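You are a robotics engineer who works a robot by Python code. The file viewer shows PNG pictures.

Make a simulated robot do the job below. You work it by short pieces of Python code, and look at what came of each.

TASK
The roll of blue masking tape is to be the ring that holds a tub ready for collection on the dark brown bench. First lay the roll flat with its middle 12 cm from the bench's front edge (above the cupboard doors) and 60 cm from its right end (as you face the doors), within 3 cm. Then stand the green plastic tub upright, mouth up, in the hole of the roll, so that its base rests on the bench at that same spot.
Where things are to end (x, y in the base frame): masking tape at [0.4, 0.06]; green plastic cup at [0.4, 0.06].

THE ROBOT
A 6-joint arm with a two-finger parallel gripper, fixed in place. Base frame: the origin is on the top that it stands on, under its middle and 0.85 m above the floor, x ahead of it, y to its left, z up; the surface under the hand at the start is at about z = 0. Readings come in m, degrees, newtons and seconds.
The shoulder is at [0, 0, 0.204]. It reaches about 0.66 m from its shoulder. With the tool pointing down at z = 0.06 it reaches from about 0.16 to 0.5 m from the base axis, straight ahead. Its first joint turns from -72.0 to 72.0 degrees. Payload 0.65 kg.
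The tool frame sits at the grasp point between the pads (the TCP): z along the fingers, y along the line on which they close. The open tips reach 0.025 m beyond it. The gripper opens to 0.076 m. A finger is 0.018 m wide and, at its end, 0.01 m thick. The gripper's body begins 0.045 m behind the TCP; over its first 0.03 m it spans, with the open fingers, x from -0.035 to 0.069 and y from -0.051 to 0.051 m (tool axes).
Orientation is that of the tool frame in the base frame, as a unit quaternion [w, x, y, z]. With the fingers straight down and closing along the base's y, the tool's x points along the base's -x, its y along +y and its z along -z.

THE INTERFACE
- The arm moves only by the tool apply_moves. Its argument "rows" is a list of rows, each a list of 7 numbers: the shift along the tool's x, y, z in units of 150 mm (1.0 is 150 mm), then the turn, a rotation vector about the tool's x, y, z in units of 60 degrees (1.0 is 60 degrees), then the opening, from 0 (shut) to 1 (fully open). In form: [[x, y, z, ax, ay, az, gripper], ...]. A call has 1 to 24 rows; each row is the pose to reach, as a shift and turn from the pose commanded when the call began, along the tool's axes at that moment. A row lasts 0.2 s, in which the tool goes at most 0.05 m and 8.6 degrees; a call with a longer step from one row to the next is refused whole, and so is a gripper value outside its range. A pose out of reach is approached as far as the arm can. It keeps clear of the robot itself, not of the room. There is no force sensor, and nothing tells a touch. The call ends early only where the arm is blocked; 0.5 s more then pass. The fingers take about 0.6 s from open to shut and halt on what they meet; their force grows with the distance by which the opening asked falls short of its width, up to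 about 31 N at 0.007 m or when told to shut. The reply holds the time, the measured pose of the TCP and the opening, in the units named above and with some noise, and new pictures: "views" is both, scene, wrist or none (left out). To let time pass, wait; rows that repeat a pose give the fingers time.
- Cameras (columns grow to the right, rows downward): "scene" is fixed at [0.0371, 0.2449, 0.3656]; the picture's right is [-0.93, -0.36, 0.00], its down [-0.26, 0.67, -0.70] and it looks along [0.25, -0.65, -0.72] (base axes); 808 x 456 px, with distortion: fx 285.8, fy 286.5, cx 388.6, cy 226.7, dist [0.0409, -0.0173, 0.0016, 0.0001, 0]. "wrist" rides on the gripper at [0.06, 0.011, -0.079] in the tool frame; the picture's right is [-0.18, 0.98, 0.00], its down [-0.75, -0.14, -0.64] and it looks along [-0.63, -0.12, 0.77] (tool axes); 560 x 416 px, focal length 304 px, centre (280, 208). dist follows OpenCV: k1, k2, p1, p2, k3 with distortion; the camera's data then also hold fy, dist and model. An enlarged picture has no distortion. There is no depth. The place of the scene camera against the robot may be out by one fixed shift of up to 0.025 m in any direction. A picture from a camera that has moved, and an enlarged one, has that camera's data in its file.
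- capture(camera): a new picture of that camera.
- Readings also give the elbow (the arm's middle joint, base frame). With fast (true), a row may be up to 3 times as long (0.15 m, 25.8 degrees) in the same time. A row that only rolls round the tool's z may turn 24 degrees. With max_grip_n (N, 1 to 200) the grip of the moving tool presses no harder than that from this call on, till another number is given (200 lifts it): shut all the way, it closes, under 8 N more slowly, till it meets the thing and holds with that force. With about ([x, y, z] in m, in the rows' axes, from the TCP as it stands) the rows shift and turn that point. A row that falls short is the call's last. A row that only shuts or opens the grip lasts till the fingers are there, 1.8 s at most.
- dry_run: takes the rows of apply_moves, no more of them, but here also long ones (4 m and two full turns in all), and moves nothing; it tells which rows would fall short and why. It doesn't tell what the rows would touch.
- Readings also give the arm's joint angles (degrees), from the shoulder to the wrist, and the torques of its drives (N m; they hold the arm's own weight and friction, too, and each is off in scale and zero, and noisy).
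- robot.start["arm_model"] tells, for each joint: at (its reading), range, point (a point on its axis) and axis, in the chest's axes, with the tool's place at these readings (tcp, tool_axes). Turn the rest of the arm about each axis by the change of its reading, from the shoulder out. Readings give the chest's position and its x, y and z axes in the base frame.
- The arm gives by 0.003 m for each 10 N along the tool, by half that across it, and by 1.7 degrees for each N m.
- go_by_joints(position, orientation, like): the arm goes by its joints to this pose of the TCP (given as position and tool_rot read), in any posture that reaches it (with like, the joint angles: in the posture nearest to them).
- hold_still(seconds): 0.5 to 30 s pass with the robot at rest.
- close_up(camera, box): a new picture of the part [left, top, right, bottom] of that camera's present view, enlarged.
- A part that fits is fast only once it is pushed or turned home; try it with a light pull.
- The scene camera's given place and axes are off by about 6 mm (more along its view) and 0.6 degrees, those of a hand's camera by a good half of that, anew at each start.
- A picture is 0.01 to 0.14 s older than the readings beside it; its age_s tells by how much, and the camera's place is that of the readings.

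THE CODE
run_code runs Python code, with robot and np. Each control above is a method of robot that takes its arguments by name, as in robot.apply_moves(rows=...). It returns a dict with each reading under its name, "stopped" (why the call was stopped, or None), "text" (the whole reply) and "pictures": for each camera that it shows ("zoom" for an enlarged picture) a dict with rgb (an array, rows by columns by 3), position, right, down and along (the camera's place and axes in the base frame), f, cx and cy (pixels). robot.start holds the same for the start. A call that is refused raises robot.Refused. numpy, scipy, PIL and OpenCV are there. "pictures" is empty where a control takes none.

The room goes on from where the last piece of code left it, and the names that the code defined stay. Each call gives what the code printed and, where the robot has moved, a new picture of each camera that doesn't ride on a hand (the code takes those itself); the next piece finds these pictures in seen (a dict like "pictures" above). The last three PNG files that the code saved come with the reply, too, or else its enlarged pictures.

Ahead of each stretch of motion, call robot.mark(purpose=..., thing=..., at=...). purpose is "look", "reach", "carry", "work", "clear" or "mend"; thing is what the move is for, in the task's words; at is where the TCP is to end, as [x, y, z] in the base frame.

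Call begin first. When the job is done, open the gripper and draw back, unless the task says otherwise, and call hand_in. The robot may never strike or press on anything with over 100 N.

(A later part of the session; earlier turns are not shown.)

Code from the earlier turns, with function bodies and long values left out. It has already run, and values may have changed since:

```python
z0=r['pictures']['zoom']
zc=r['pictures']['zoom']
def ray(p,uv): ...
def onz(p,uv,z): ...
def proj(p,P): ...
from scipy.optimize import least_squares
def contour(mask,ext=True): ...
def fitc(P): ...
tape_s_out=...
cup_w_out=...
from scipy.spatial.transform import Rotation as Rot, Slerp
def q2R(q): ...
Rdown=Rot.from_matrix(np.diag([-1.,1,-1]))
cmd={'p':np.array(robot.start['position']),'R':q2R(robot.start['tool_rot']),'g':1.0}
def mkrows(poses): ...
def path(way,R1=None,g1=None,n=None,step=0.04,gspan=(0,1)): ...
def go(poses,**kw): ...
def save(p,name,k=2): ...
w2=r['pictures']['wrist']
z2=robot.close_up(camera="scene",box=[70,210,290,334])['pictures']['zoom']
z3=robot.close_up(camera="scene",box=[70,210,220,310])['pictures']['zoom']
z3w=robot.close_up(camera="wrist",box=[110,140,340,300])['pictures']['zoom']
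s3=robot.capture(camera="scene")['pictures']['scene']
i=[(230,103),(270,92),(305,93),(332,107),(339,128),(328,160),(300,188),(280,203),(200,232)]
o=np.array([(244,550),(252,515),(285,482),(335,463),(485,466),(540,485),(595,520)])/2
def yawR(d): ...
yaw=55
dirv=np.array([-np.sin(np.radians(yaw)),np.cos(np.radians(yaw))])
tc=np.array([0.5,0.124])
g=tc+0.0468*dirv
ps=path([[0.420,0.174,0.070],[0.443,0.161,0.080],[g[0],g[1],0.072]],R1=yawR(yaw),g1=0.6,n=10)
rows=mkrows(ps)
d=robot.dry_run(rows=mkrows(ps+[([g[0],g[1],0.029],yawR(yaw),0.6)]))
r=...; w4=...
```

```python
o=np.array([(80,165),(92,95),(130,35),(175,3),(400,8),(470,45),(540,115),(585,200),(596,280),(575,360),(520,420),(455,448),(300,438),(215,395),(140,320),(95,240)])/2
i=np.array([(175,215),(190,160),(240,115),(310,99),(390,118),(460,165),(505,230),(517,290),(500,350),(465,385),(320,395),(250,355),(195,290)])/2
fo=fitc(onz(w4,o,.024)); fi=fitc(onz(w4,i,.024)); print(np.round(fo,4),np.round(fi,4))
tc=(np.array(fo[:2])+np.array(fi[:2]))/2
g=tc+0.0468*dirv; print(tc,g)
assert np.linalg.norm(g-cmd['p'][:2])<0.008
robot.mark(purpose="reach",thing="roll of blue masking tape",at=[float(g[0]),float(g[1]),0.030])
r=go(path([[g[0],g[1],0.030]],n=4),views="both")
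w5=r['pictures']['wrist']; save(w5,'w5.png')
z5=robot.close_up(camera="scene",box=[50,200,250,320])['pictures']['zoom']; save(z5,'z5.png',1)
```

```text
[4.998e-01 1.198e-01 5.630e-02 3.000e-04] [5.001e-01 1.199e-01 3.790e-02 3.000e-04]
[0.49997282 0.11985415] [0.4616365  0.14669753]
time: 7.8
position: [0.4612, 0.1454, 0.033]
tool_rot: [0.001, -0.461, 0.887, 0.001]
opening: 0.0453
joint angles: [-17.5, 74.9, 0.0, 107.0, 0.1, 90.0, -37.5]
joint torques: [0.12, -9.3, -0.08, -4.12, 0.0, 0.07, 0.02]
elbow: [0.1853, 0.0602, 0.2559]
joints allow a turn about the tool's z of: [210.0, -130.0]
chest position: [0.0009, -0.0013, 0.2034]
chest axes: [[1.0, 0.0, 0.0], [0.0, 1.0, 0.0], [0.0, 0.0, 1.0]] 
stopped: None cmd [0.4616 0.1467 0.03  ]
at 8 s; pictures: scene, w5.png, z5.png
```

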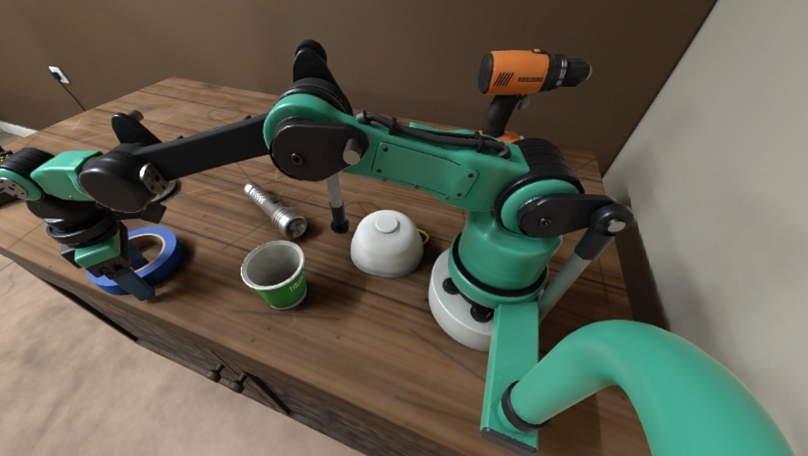

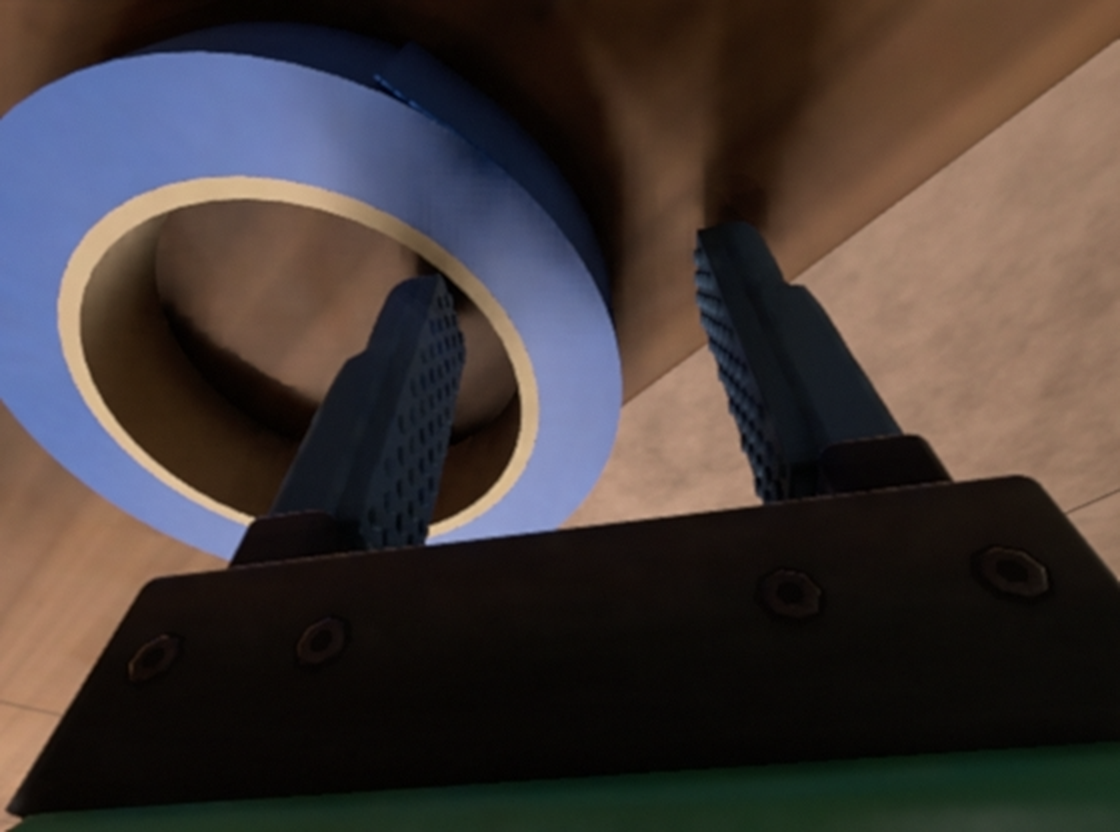

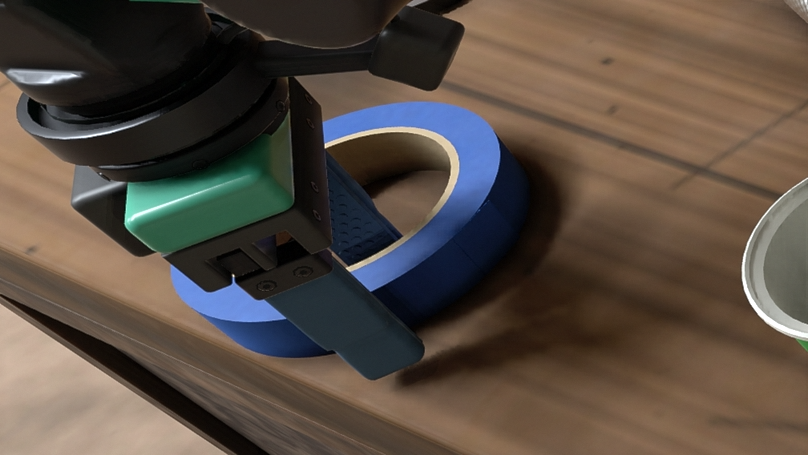

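```python
r=go([(cmd['p'],cmd['R'],0.0)],views="both",max_grip_n=25)
rg=r
w6=r['pictures']['wrist']; save(w6,'w6.png')
```

```text
time: 9.2
position: [0.4613, 0.1454, 0.0329]
tool_rot: [0.002, -0.461, 0.887, 0.0]
opening: 0.0173
joint angles: [-17.5, 74.9, 0.0, 107.0, 0.1, 90.0, -37.5]
joint torques: [0.08, -9.44, -0.11, -4.28, 0.02, 0.11, 0.04]
elbow: [0.1853, 0.0602, 0.2559]
joints allow a turn about the tool's z of: [210.0, -130.0]
chest position: [0.0009, -0.0013, 0.2034]
chest axes: [[1.0, 0.0, 0.0], [0.0, 1.0, 0.0], [0.0, 0.0, 1.0]] 
stopped: None cmd [0.4616 0.1467 0.03  ]
at 9 s; pictures: scene, w6.png
```

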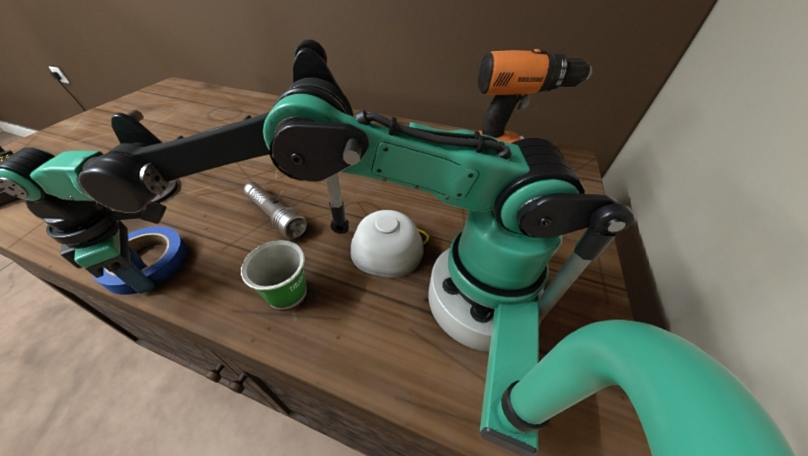

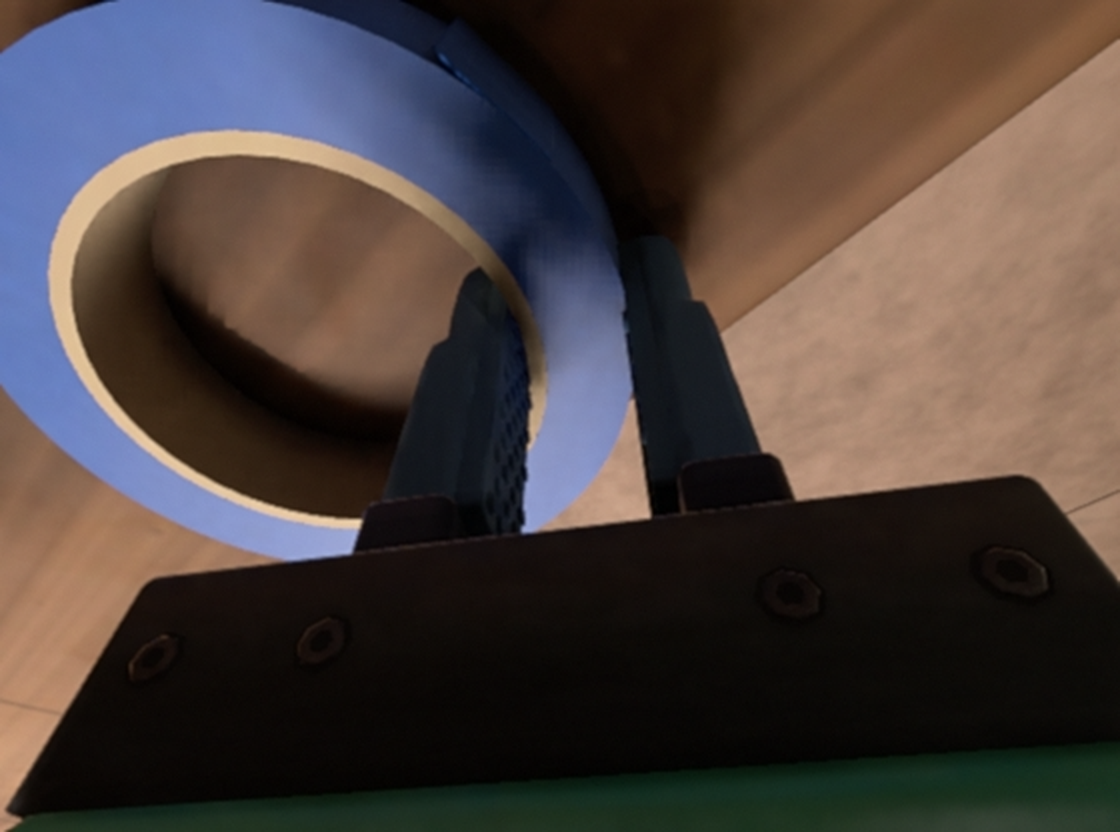

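```python
i=np.array([(73,280),(90,222),(150,174),(240,156),(330,171),(410,208),(470,257),(360,518),(270,505),(180,460),(110,385),(82,330)])/2
for z in(.022,.024,.026):
    fi=fitc(onz(w6,i,z)); off=q2R(rg['tool_rot']).inv().apply(np.r_[fi[:2],z]-rg['position']); print(np.round(fi,4),'in tool',np.round(off,4))
goal=[0.4,0.06+0.0468,0.0315]
p0=cmd['p'].copy()
ps=path([[p0[0]-0.002,p0[1]-0.001,0.050],[0.432,0.127,0.062],[0.402,0.108,0.050],goal],n=14)
sl=Slerp([0,1],Rot.concatenate([cmd['R'],Rdown]))
t=np.clip((np.arange(1,15)-1.5)/10.5,0,1); u=0.4*t+0.6*(3*t**2-2*t**3)
ps=[(p,sl(min(x,1)),0.0) for (p,_,_),x in zip(ps,u)]
rows=mkrows(ps); print(np.round(np.linalg.norm(np.diff(np.array([[0]*7]+rows)[:,3:6],axis=0),axis=1)*60,1))
print(np.round([p for p,_,_ in ps],3))
robot.mark(purpose="carry",thing="roll of blue masking tape",at=goal)
r=go(ps,views="both")
w7=r['pictures']['wrist']; save(w7,'w7.png')
z7=robot.close_up(camera="scene",box=[120,190,330,320])['pictures']['zoom']; save(z7,'z7.png',1)
```

```text
[4.953e-01 1.166e-01 3.850e-02 4.000e-04] in tool [ 0.0041 -0.0444  0.011 ]
[4.936e-01 1.162e-01 3.760e-02 3.000e-04] in tool [ 0.0054 -0.0431  0.009 ]
[4.918e-01 1.159e-01 3.670e-02 3.000e-04] in tool [ 0.0066 -0.0419  0.007 ]
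[0.  1.3 3.7 5.  5.9 6.5 6.8 6.7 6.3 5.5 4.4 2.9 0.  0. ]
[[0.462 0.147 0.034]
 [0.461 0.146 0.04 ]
 [0.46  0.146 0.047]
 [0.458 0.145 0.052]
 [0.452 0.14  0.057]
 [0.442 0.134 0.061]
 [0.432 0.127 0.062]
 [0.422 0.12  0.061]
 [0.411 0.114 0.057]
 [0.404 0.109 0.053]
 [0.402 0.108 0.048]
 [0.401 0.107 0.042]
 [0.4   0.107 0.035]
 [0.4   0.107 0.032]]
time: 12.3
position: [0.3997, 0.1061, 0.0325]
tool_rot: [0.001, 0.0, 1.0, 0.002]
opening: 0.0173
joint angles: [-14.8, 52.5, 0.0, 129.5, 0.3, 89.9, 14.8]
joint torques: [0.04, -8.31, -0.16, -3.74, -0.04, 0.02, 0.01]
elbow: [0.1527, 0.041, 0.328]
joints allow a turn about the tool's z of: [150.0, -180.0]
chest position: [0.0009, -0.0013, 0.2034]
chest axes: [[1.0, 0.0, 0.0], [0.0, 1.0, 0.0], [0.0, 0.0, 1.0]] 
stopped: None cmd [0.4    0.1068 0.0315]
at 12 s; pictures: scene, w7.png, z7.png
```

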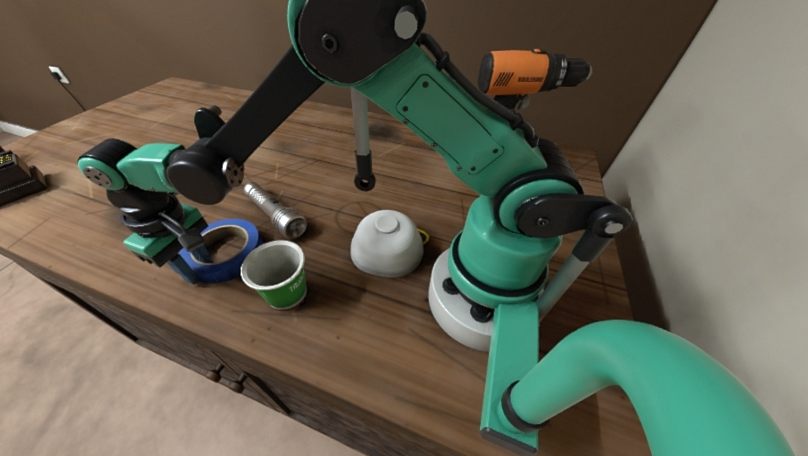

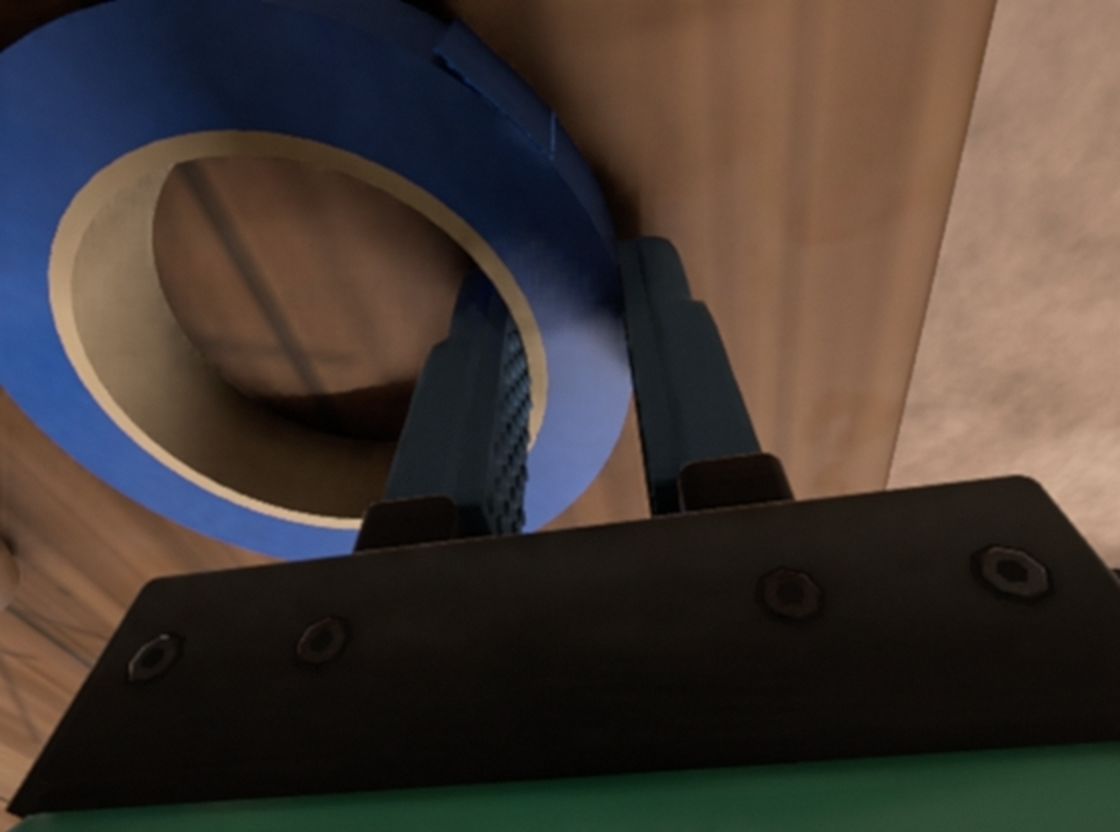

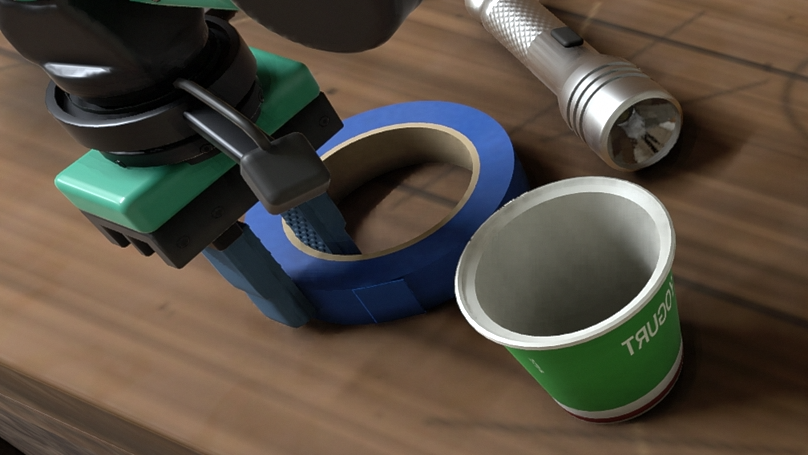

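```python
i=[(285,222),(300,195),(330,158),(370,136),(420,128),(460,139),(474,168),(460,205),(420,238),(370,254),(320,253),(295,240)]
print('tape by scene',np.round(fitc(onz(z7,i,.024)),4))
co=[(456,285),(468,245),(505,207),(550,184),(600,177),(650,193),(675,235),(665,280),(630,317),(585,341),(530,350),(485,336),(462,310)]
print('cup by scene',np.round(fitc(onz(z7,co,.074)),4))
Rt=Rot.from_euler('x',-5.5,degrees=True)*Rdown
robot.mark(purpose="clear",thing="roll of blue masking tape",at=[0.4,0.1068,0.075])
g_open=0.5
ps=[(cmd['p'].copy(),cmd['R'],g_open)]+[(np.array([0.4,0.1068,z]),cmd['R'],g_open) for z in (0.042,0.062)]+[(np.array([0.396,0.1075,0.085]),cmd['R'],g_open)]
r=go(ps,views="none")
robot.mark(purpose="reach",thing="green plastic tub",at=[0.26,0.125,0.077])
r=go(path([[0.36,0.114,0.122],[0.305,0.124,0.134],[0.26,0.129,0.120]],R1=Rt,n=7),views="both")
r8=r
w8=r['pictures']['wrist']; save(w8,'w8.png')
z8=robot.close_up(camera="scene",box=[140,190,350,320])['pictures']['zoom']; save(z8,'z8.png',1)
```

```text
tape by scene [0.3869 0.066  0.038  0.0009]
cup by scene [2.506e-01 9.340e-02 3.800e-02 2.000e-04]
time: 14.0
position: [0.3956, 0.107, 0.0841]
tool_rot: [0.001, 0.0, 1.0, 0.002]
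opening: 0.0384
joint angles: [-15.1, 42.8, 0.0, 120.0, 0.3, 89.9, 15.1]
joint torques: [0.52, -7.99, -0.11, -3.79, 0.03, 0.04, -0.01]
elbow: [0.1323, 0.0359, 0.3523]
joints allow a turn about the tool's z of: [150.0, -180.0]
chest position: [0.0009, -0.0013, 0.2034]
chest axes: [[1.0, 0.0, 0.0], [0.0, 1.0, 0.0], [0.0, 0.0, 1.0]] 
stopped: None cmd [0.396  0.1075 0.085 ]
time: 15.8
position: [0.2613, 0.1281, 0.1232]
tool_rot: [0.001, 0.0, 0.999, -0.047]
opening: 0.0384
joint angles: [-28.8, 9.4, 0.0, 124.7, -4.8, 92.5, 28.8]
joint torques: [0.04, -4.2, -0.17, -3.77, -0.04, 0.14, 0.06]
elbow: [0.0267, 0.0181, 0.3988]
joints allow a turn about the tool's z of: [140.0, -200.0]
chest position: [0.0009, -0.0013, 0.2034]
chest axes: [[1.0, 0.0, 0.0], [0.0, 1.0, 0.0], [0.0, 0.0, 1.0]] 
stopped: None cmd [0.26  0.129 0.12 ]
at 16 s; pictures: scene, w8.png, z8.png
```

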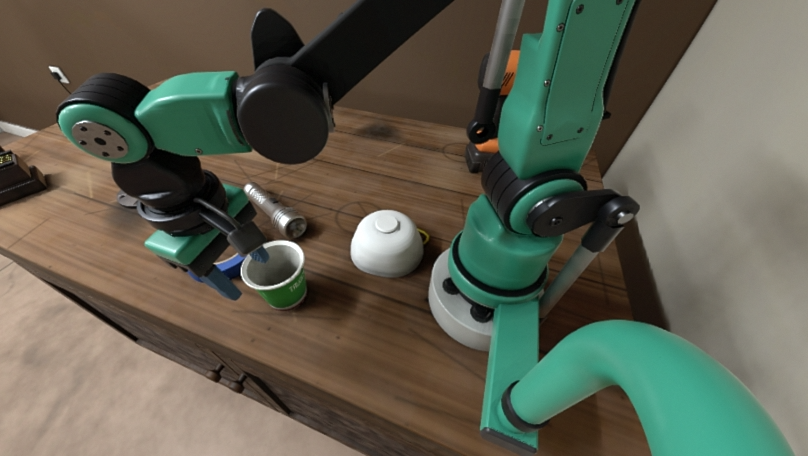

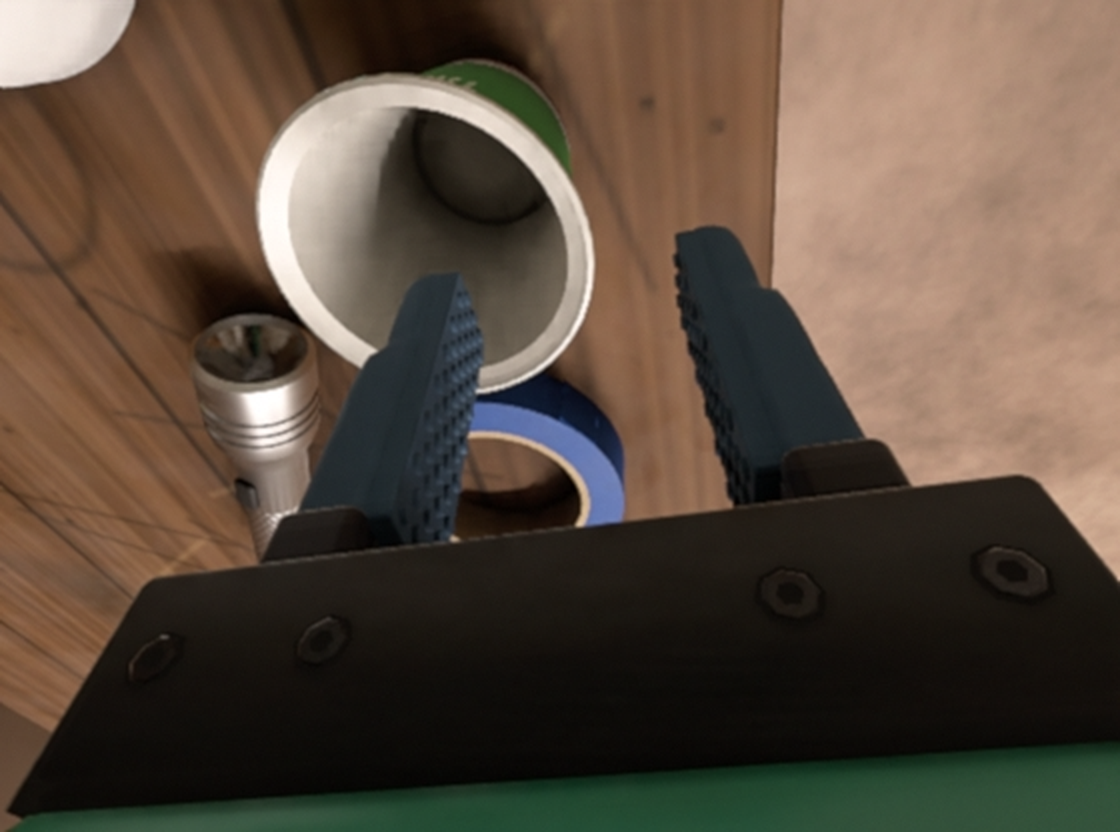

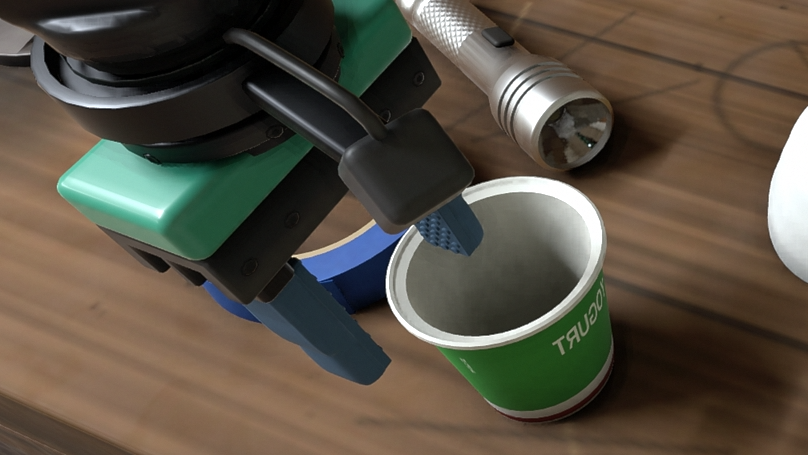

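```python
o=np.array([(256,210),(268,150),(310,100),(380,73),(450,82),(520,122),(570,180),(595,260),(580,325),(540,372),(490,392),(355,365),(300,320),(268,265)])/2
i=np.array([(288,215),(300,163),(340,122),(400,106),(470,122),(530,170),(562,230),(566,280),(545,330),(490,363),(375,347),(325,305),(296,255)])/2
for z in (.07,.072,.074,.076,.078):
    print(z,np.round(fitc(onz(w8,o,z)),4),np.round(fitc(onz(w8,i,z)),4),'| w0',np.round(fitc(onz(zc,cup_w_out,z)),4))
print('floor',np.round(fitc(onz(w8,np.array([(412,135),(420,175),(450,210),(495,224),(535,212)])/2,0.003)),4))
print('base',np.round(fitc(onz(w8,np.array([(440,66),(470,59),(510,66),(545,95),(565,130)])/2,0.0)),4))
ti=np.array([(470,438),(510,441),(550,460),(578,490),(580,520)])/2
to=np.array([(478,402),(530,410),(580,435),(615,475),(624,510)])/2
print('tape',np.round(fitc(onz(w8,ti,.024)),4),np.round(fitc(onz(w8,to,.024)),4))
# scene camera against fingertips
Rm=q2R(r8['tool_rot']); tp=np.array(r8['position'])
for sy in(-1,1):
    for sx in(-1,1):
        print(sy,sx,np.round(proj(z8,tp+Rm.apply([sx*0.008,sy*0.0205,0.025]))),np.round(proj(w8,tp+Rm.apply([sx*0.008,sy*0.0205,0.025]))*2))
```

```text
0.07 [2.586e-01 8.940e-02 4.050e-02 2.000e-04] [2.569e-01 9.050e-02 3.300e-02 2.000e-04] | w0 [0.2589 0.0931 0.039  0.0003]
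0.072 [2.577e-01 9.030e-02 3.990e-02 2.000e-04] [2.561e-01 9.140e-02 3.250e-02 2.000e-04] | w0 [0.2581 0.0935 0.0386 0.0003]
0.074 [2.568e-01 9.110e-02 3.930e-02 2.000e-04] [2.552e-01 9.220e-02 3.200e-02 2.000e-04] | w0 [0.2572 0.094  0.0383 0.0003]
0.076 [2.559e-01 9.200e-02 3.870e-02 2.000e-04] [2.543e-01 9.300e-02 3.150e-02 2.000e-04] | w0 [0.2564 0.0944 0.038  0.0003]
0.078 [2.549e-01 9.280e-02 3.800e-02 2.000e-04] [2.534e-01 9.390e-02 3.100e-02 2.000e-04] | w0 [0.2555 0.0949 0.0377 0.0003]
floor [2.545e-01 9.290e-02 2.410e-02 2.000e-04]
base [2.567e-01 9.040e-02 2.810e-02 1.000e-04]
tape [3.967e-01 6.080e-02 4.030e-02 3.000e-04] [3.958e-01 6.120e-02 5.850e-02 3.000e-04]
-1 -1 [[408. 220.]] [[477. 368.]]
-1 1 [[447. 234.]] [[455. 302.]]
1 -1 [[324. 323.]] [[674. 338.]]
1 1 [[365. 339.]] [[669. 266.]]
at 16 s; pictures: none, as the robot has not moved
```

```python
robot.mark(purpose="reach",thing="green plastic tub",at=[0.2595,0.1255,0.076])
r=go(path([[0.2595,0.1255,0.075]],n=4),views="both")
r9=r
w9=r['pictures']['wrist']; save(w9,'w9.png')
z9=robot.close_up(camera="scene",box=[150,205,350,325])['pictures']['zoom']; save(z9,'z9.png',1)
```

```text
time: 17.1
position: [0.2587, 0.1242, 0.0793]
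tool_rot: [-0.001, 0.0, 0.999, -0.046]
opening: 0.0384
joint angles: [-28.4, 18.1, 0.0, 138.7, -4.7, 92.5, 28.3]
joint torques: [-0.02, -4.8, -0.06, -2.88, -0.04, 0.08, 0.03]
elbow: [0.0568, 0.0304, 0.3952]
joints allow a turn about the tool's z of: [140.0, -200.0]
chest position: [0.0009, -0.0013, 0.2034]
chest axes: [[1.0, 0.0, 0.0], [0.0, 1.0, 0.0], [0.0, 0.0, 1.0]] 
stopped: None cmd [0.2595 0.1255 0.075 ]
at 17 s; pictures: scene, w9.png, z9.png
```

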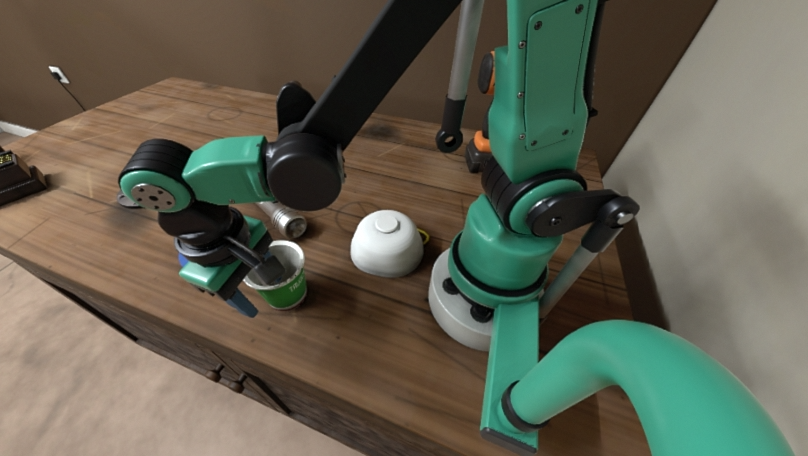

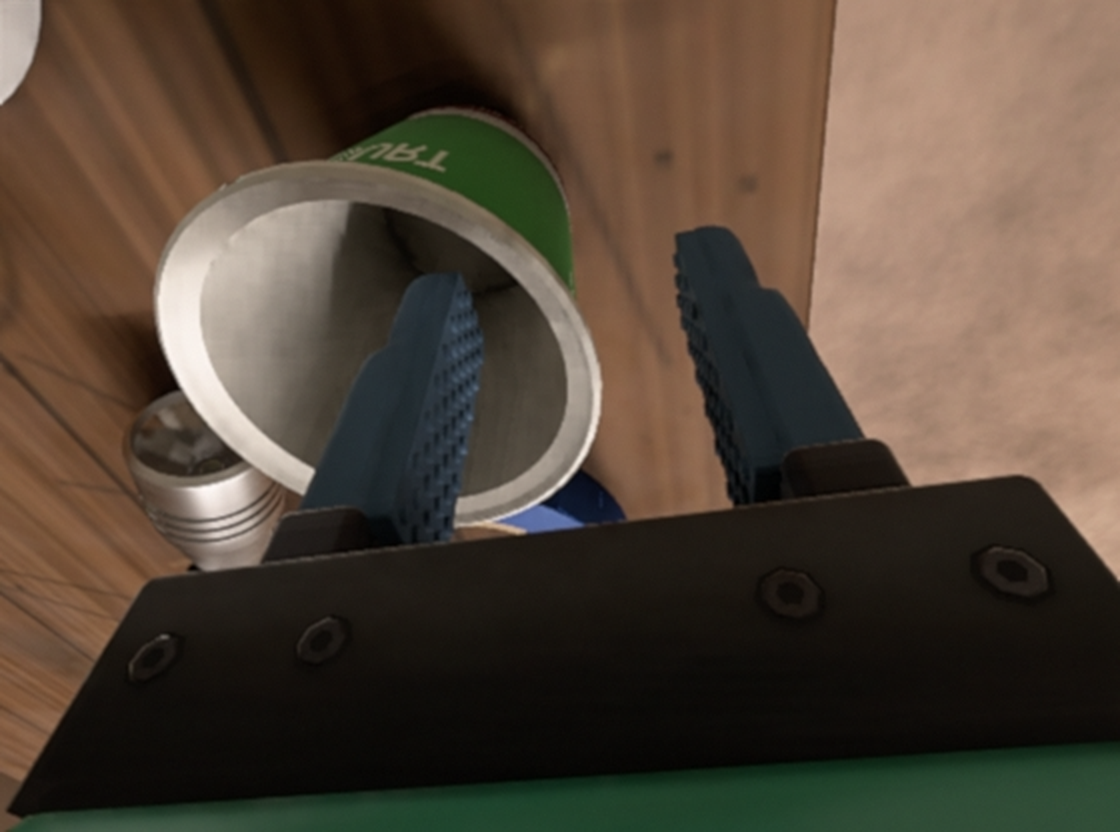

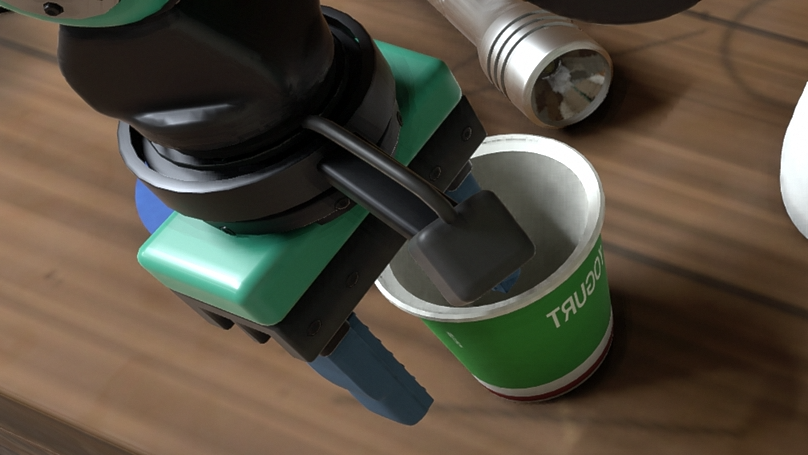

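```python
r=go([(cmd['p'],cmd['R'],0.0)],views="both",max_grip_n=7.5)
r10=r
w10=r['pictures']['wrist']; save(w10,'w10.png')
z10=robot.close_up(camera="scene",box=[150,205,350,325])['pictures']['zoom']; save(z10,'z10.png',1)
```

```text
time: 19.6
position: [0.2589, 0.1238, 0.0797]
tool_rot: [0.0, 0.0, 0.999, -0.049]
opening: 0.0064
joint angles: [-28.5, 18.2, 0.0, 138.5, -5.0, 92.7, 28.3]
joint torques: [-0.58, -4.32, -0.04, -2.55, 0.27, -0.07, 0.11]
elbow: [0.0568, 0.0304, 0.3952]
joints allow a turn about the tool's z of: [140.0, -200.0]
chest position: [0.0009, -0.0013, 0.2034]
chest axes: [[1.0, 0.0, 0.0], [0.0, 1.0, 0.0], [0.0, 0.0, 1.0]] 
stopped: None cmd [0.2595 0.1255 0.075 ]
at 20 s; pictures: scene, w10.png, z10.png
```

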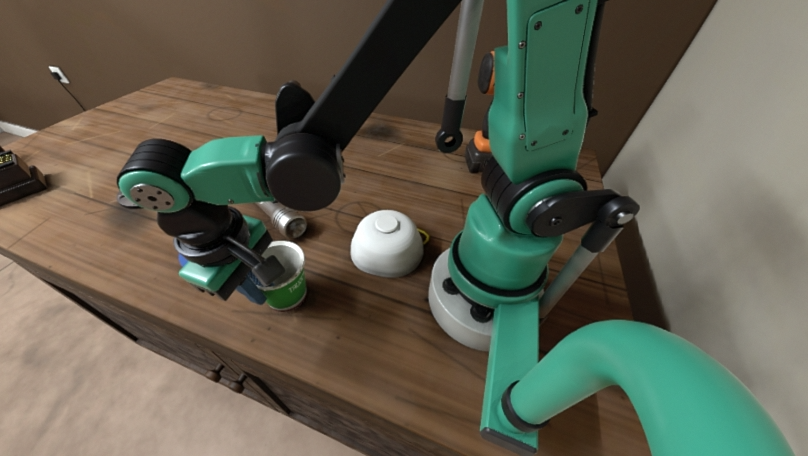

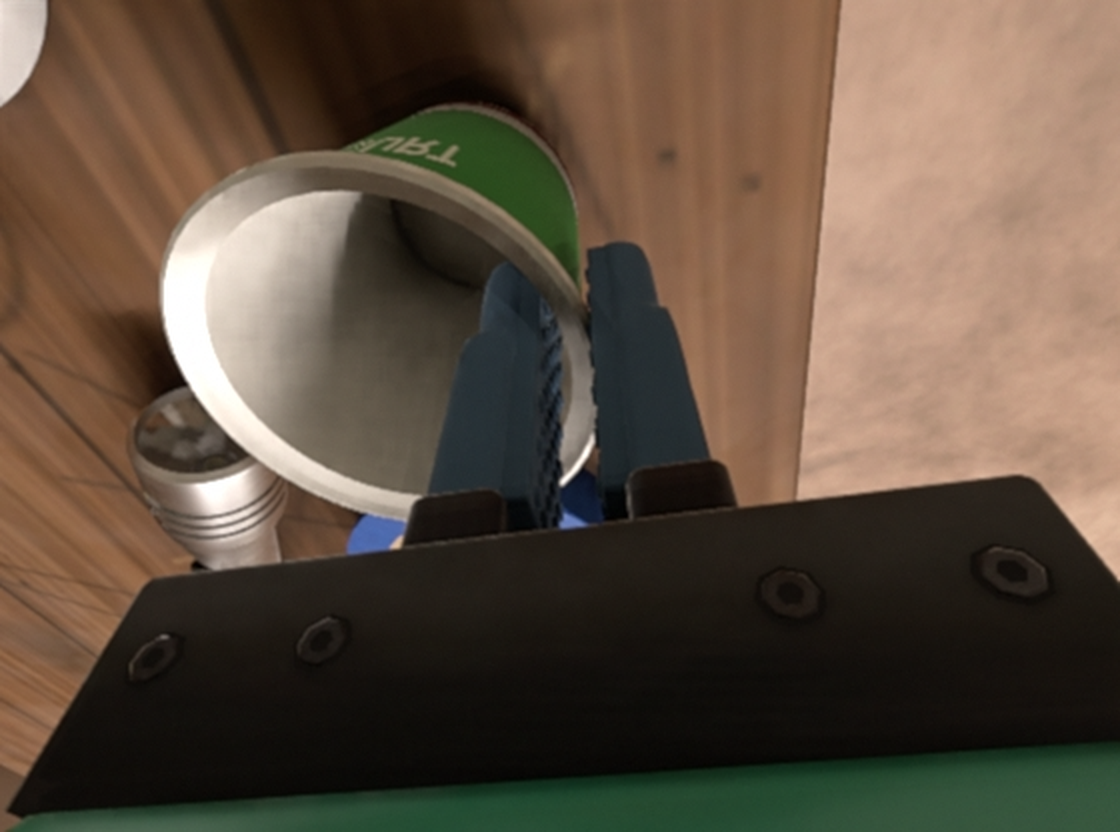

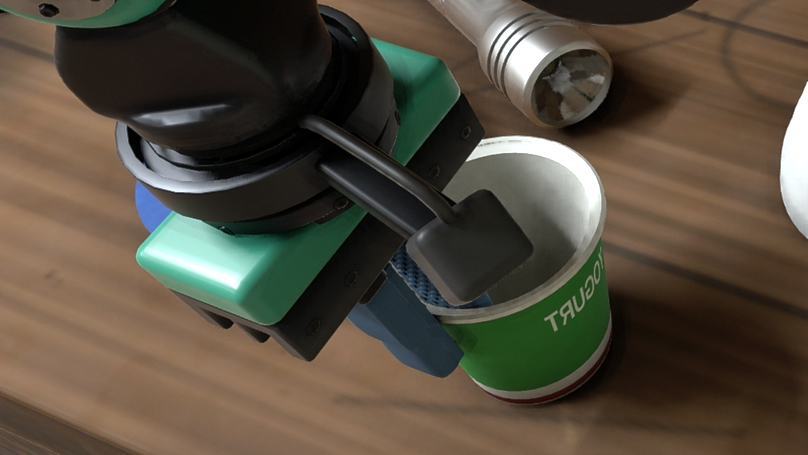

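```python
robot.mark(purpose="carry",thing="green plastic tub",at=[0.3997,0.0935,0.079])
r=go(path([[0.264,0.1245,0.108],[0.32,0.111,0.138],[0.382,0.0975,0.134],[0.3997,0.0938,0.116]],n=11),views="both")
r11=r
w11=r['pictures']['wrist']; save(w11,'w11.png')
z11=robot.close_up(camera="scene",box=[130,185,310,305])['pictures']['zoom']; save(z11,'z11.png',1)
```

```text
time: 22.2
position: [0.3992, 0.0955, 0.1172]
tool_rot: [0.0, 0.0, 0.999, -0.048]
opening: 0.0059
joint angles: [-15.5, 40.3, 0.0, 111.9, -5.2, 91.4, 15.4]
joint torques: [-0.16, -7.61, -0.06, -3.77, -0.05, -0.03, 0.09]
elbow: [0.1234, 0.0383, 0.3564]
joints allow a turn about the tool's z of: [150.0, -180.0]
chest position: [0.0009, -0.0013, 0.2034]
chest axes: [[1.0, 0.0, 0.0], [0.0, 1.0, 0.0], [0.0, 0.0, 1.0]] 
stopped: None cmd [0.3997 0.0938 0.116 ]
at 22 s; pictures: scene, w11.png, z11.png
```

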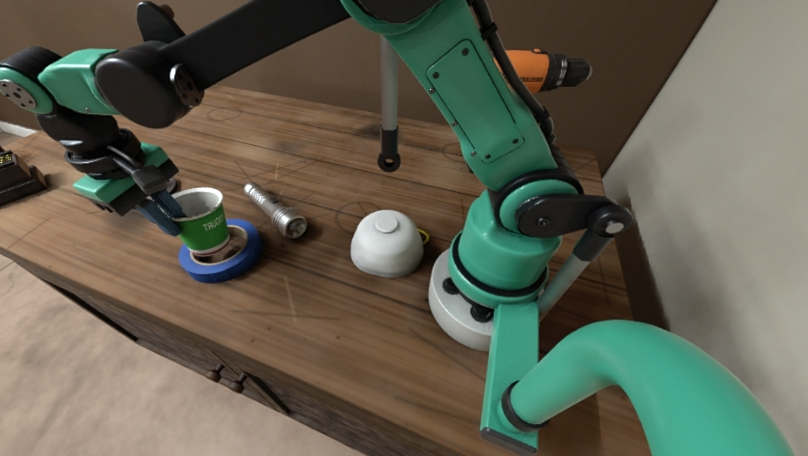

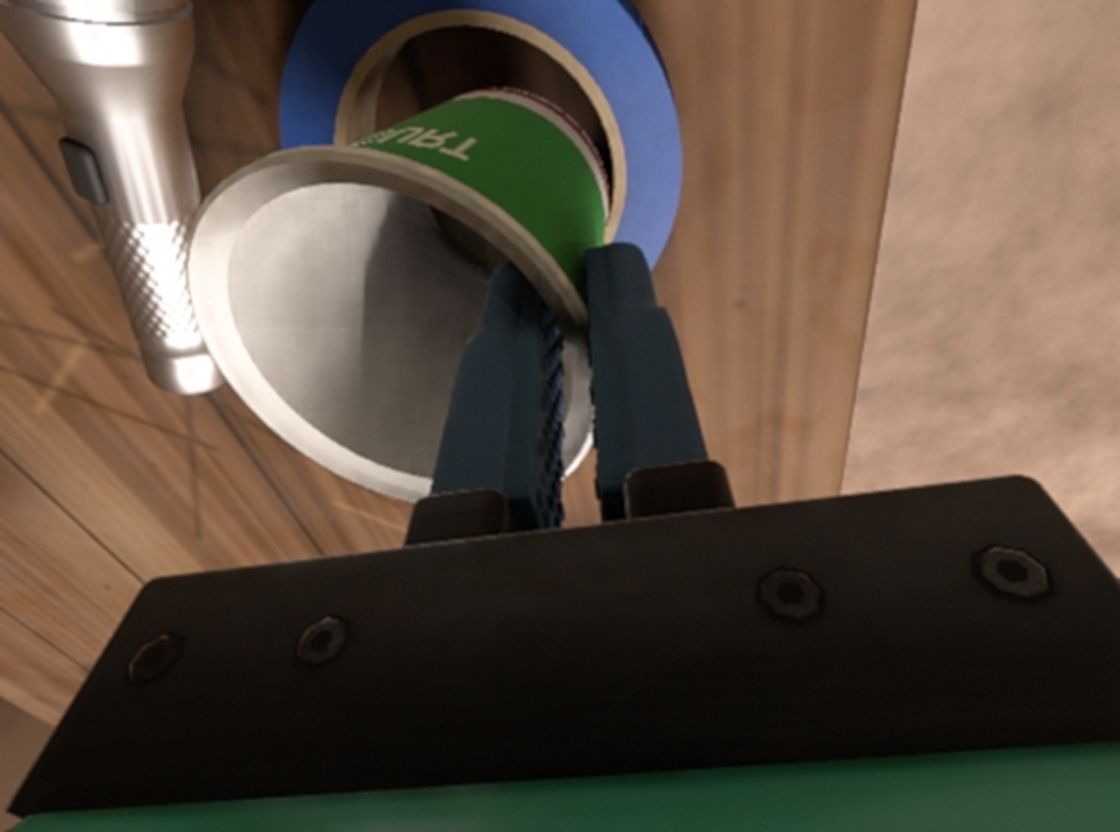

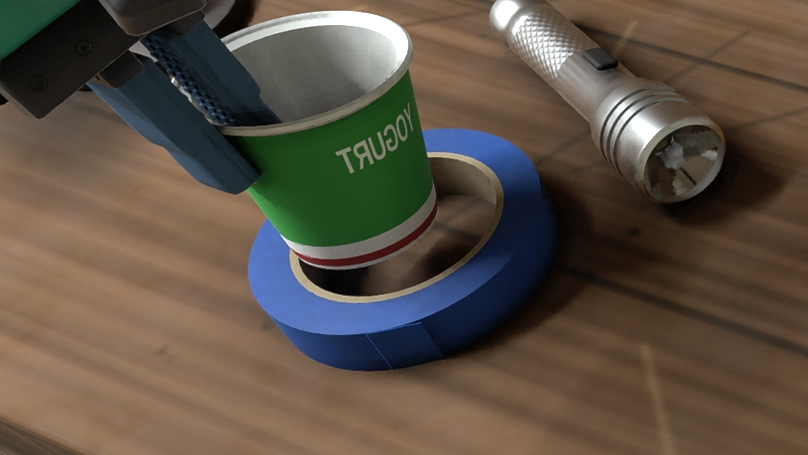

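```python
def circ_res(p,uv,c,n,R):
    d=ray(p,uv); t=((c-p['position'])@n)/(d@n); P=p['position']+d*t[:,None]
    return np.linalg.norm(P-c,axis=1)-R
def fitcup(p,rim_o,rim_i,base,c0,Ro=0.0388,Ri=0.0315,Rb=0.0275,H=0.0755):
    def f(x):
        n=np.array([x[3],x[4],1.]); n/=np.linalg.norm(n); c=x[:3]
        return np.r_[circ_res(p,rim_o,c,n,Ro),circ_res(p,rim_i,c-0.002*n,n,Ri+0.0003),circ_res(p,base,c-H*n,n,Rb)]
    s=least_squares(f,np.r_[c0,0,0],x_scale=[.01,.01,.01,.1,.1]); x=s.x
    n=np.array([x[3],x[4],1.]); n/=np.linalg.norm(n)
    print('rim',np.round(x[:3],4),'lean deg',np.round(np.degrees(np.arctan(x[3:])),1),'base',np.round(x[:3]-H*n,4),'rms',np.round(s.fun.std(),5))
    return x[:3],n
A=lambda l:np.array(l,float)/2
c9=fitcup(w9,A([(155,300),(170,240),(225,187),(310,161),(400,171),(480,207),(550,265),(590,330),(602,390),(585,460),(540,505),(470,524),(290,490),(215,435),(170,370)]),
 A([(200,310),(215,255),(265,213),(330,199),(410,214),(480,250),(540,310),(566,380),(555,435),(520,477),(465,496),(310,465),(250,420),(212,365)]),
 A([(420,112),(460,106),(505,118),(545,155),(568,205)]),[0.256,0.09,0.075])
c10=fitcup(w10,A([(161,290),(178,225),(230,176),(320,149),(400,161),(480,197),(550,255),(585,455),(400,520),(330,503),(250,455),(190,385),(168,335)]),
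 A([(205,295),(220,240),(270,202),(335,190),(410,204),(480,243),(410,492),(340,475),(270,428),(222,360)]),
 A([(430,107),(470,101),(515,115),(555,155),(576,205)]),[0.256,0.09,0.075])
c11=fitcup(w11,A([(187,270),(200,210),(245,167),(320,145),(400,157),(480,195),(540,245),(580,300),(585,455),(410,502),(340,477),(260,420),(205,340)]),
 A([(228,275),(242,225),(285,193),(340,183),(410,197),(475,235),(425,477),(350,452),(280,395),(240,335)]),
 A([(460,94),(500,86),(545,98),(585,133),(608,180)]),[0.396,0.06,0.11])
print('hole wrist',np.round(fitc(onz(w11,A([(348,140),(365,90),(405,42),(460,25),(520,38),(575,80),(605,135),(613,190)]),.024)),4))
print('outer wrist',np.round(fitc(onz(w11,A([(280,130),(285,65),(310,12),(625,8),(665,80),(682,160),(675,220),(655,262)]),.024)),4))
print('hole scene',np.round(fitc(onz(z11,[(297,258),(308,283),(350,297),(400,291),(450,268),(485,235),(496,200),(485,172),(450,158)],.024)),4))
cs=fitcup(z11,np.array([(230,37),(280,17),(335,11),(390,22),(412,48),(400,78),(360,107),(310,126),(250,135),(222,131)],float),
 np.array([(240,48),(290,28),(340,23),(380,33),(396,55),(380,84),(340,107),(290,121)],float),
 np.array([(290,252),(305,265),(335,269),(375,262),(410,244),(433,220),(438,200)],float),[0.39,0.066,0.11])
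```

```text
rim [0.2558 0.092  0.0748] lean deg [-0.5  0.6] base [ 0.2565  0.0912 -0.0007] rms 0.00045
rim [0.2566 0.0906 0.0752] lean deg [-1.2 -0.4] base [ 0.2582  0.0911 -0.0003] rms 0.00046
rim [0.3962 0.0631 0.1095] lean deg [-0.2 -7.4] base [0.3964 0.0728 0.0347] rms 0.0004
hole wrist [3.939e-01 6.330e-02 3.730e-02 3.000e-04]
outer wrist [3.943e-01 6.300e-02 5.630e-02 3.000e-04]
hole scene [3.884e-01 6.610e-02 3.810e-02 2.000e-04]
rim [0.3978 0.0624 0.1026] lean deg [-0.9 -7.3] base [0.399  0.072  0.0277] rms 0.00075
at 22 s; pictures: none, as the robot has not moved
```

```python
R0=cmd['R']; 
def Rx(a): return Rot.from_euler('x',a,degrees=True)*Rdown
robot.mark(purpose="carry",thing="green plastic tub",at=[0.398,0.0945,0.079])
ps=[(np.array([0.3993,0.094,0.1145]),Rx(-8.0),0.0),(np.array([0.3987,0.0943,0.111]),Rx(-11.2),0.0),(np.array([0.3983,0.0945,0.104]),Rx(-12.4),0.0)]
ps+=[(np.array([0.3983,0.0945,z]),Rx(-12.4),0.0) for z in (0.094,0.085,0.0795,0.0768)]
r=go(ps,views="both")
r12=r
w12=r['pictures']['wrist']; save(w12,'w12.png')
z12=robot.close_up(camera="scene",box=[130,185,310,305])['pictures']['zoom']; save(z12,'z12.png',1)
```

```text
time: 23.8
position: [0.3983, 0.0943, 0.0781]
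tool_rot: [-0.001, 0.0, 0.994, -0.107]
opening: 0.006
joint angles: [-18.0, 46.8, 0.0, 120.1, -11.7, 93.9, 17.6]
joint torques: [-0.19, -8.02, -0.06, -3.66, -0.08, 0.04, 0.04]
elbow: [0.1389, 0.0448, 0.3418]
joints allow a turn about the tool's z of: [150.0, -190.0]
chest position: [0.0009, -0.0013, 0.2034]
chest axes: [[1.0, 0.0, 0.0], [0.0, 1.0, 0.0], [0.0, 0.0, 1.0]] 
stopped: None cmd [0.3983 0.0945 0.0768]
at 24 s; pictures: scene, w12.png, z12.png
```

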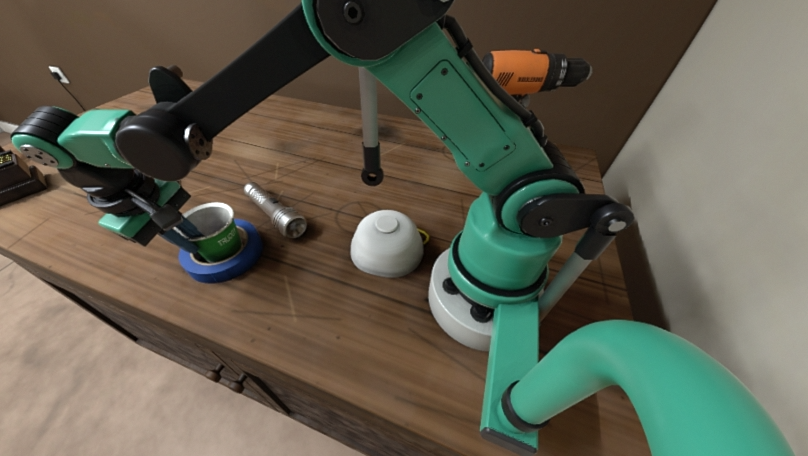

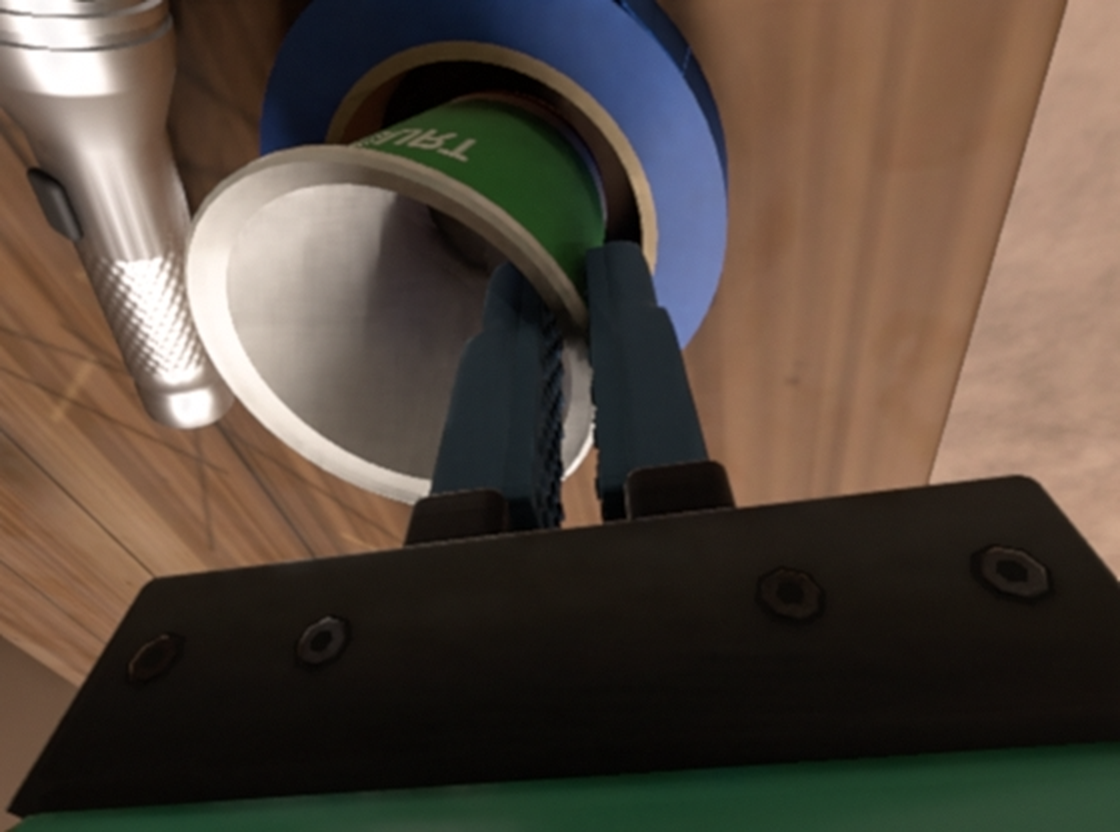

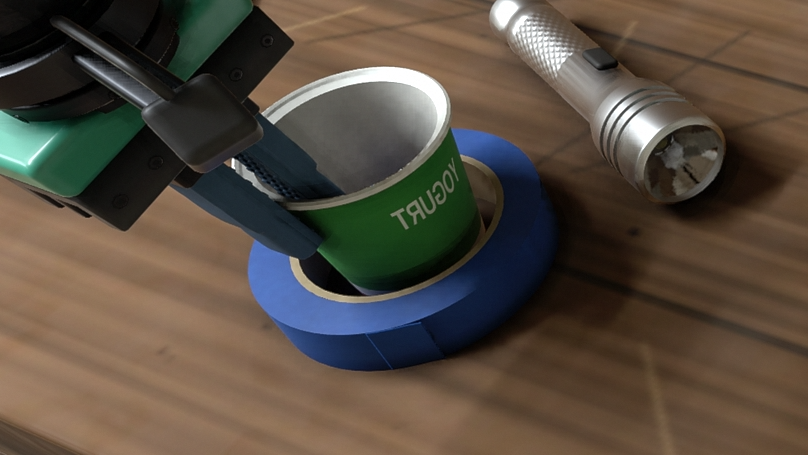

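```python
c12=fitcup(w12,A([(186,270),(199,210),(244,167),(320,144),(400,157),(480,195),(540,245),(580,300),(585,455),(410,502),(340,478),(260,421),(204,340)]),
 A([(226,275),(241,225),(285,193),(340,183),(410,197),(475,235),(425,477),(350,452),(280,396),(239,335)]),
 A([(460,95),(500,87),(545,99),(585,134),(606,180)]),[0.396,0.06,0.075])
base_z=c12[0][2]-0.0755*c12[1][2]
assert base_z<0.002
robot.mark(purpose="clear",thing="green plastic tub",at=[0.375,0.125,0.19])
p0=cmd['p'].copy(); R0=cmd['R']; up=-R0.apply([0,0,1])
ps=[(p0,R0,0.42)]+[(p0+up*d,R0,0.42) for d in (0.01,0.028,0.05)]
ps+=[(np.array([0.394,0.111,0.152]),Rx(-9),0.6),(np.array([0.385,0.118,0.174]),Rx(-5),0.8),(np.array([0.378,0.123,0.186]),Rx(-1.5),0.95),(np.array([0.375,0.125,0.19]),Rx(0),1.0)]
r=go(ps,views="both")
w13=r['pictures']['wrist']; save(w13,'w13.png')
z13=robot.close_up(camera="scene",box=[130,185,310,305])['pictures']['zoom']; save(z13,'z13.png',1)
```

```text
rim [0.394  0.0625 0.0756] lean deg [-0.  -0.5] base [3.941e-01 6.310e-02 2.000e-04] rms 0.00041
time: 26.3
position: [0.3759, 0.1233, 0.194]
tool_rot: [0.002, 0.0, 1.0, 0.002]
opening: 0.0758
joint angles: [-18.3, 28.7, 0.0, 95.5, 0.1, 89.7, 18.3]
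joint torques: [-0.26, -7.11, -0.06, -4.04, 0.09, -0.03, 0.09]
elbow: [0.0906, 0.03, 0.3785]
joints allow a turn about the tool's z of: [150.0, -190.0]
chest position: [0.0009, -0.0013, 0.2034]
chest axes: [[1.0, 0.0, 0.0], [0.0, 1.0, 0.0], [0.0, 0.0, 1.0]] 
stopped: None cmd [0.375 0.125 0.19 ]
at 26 s; pictures: scene, w13.png, z13.png
```

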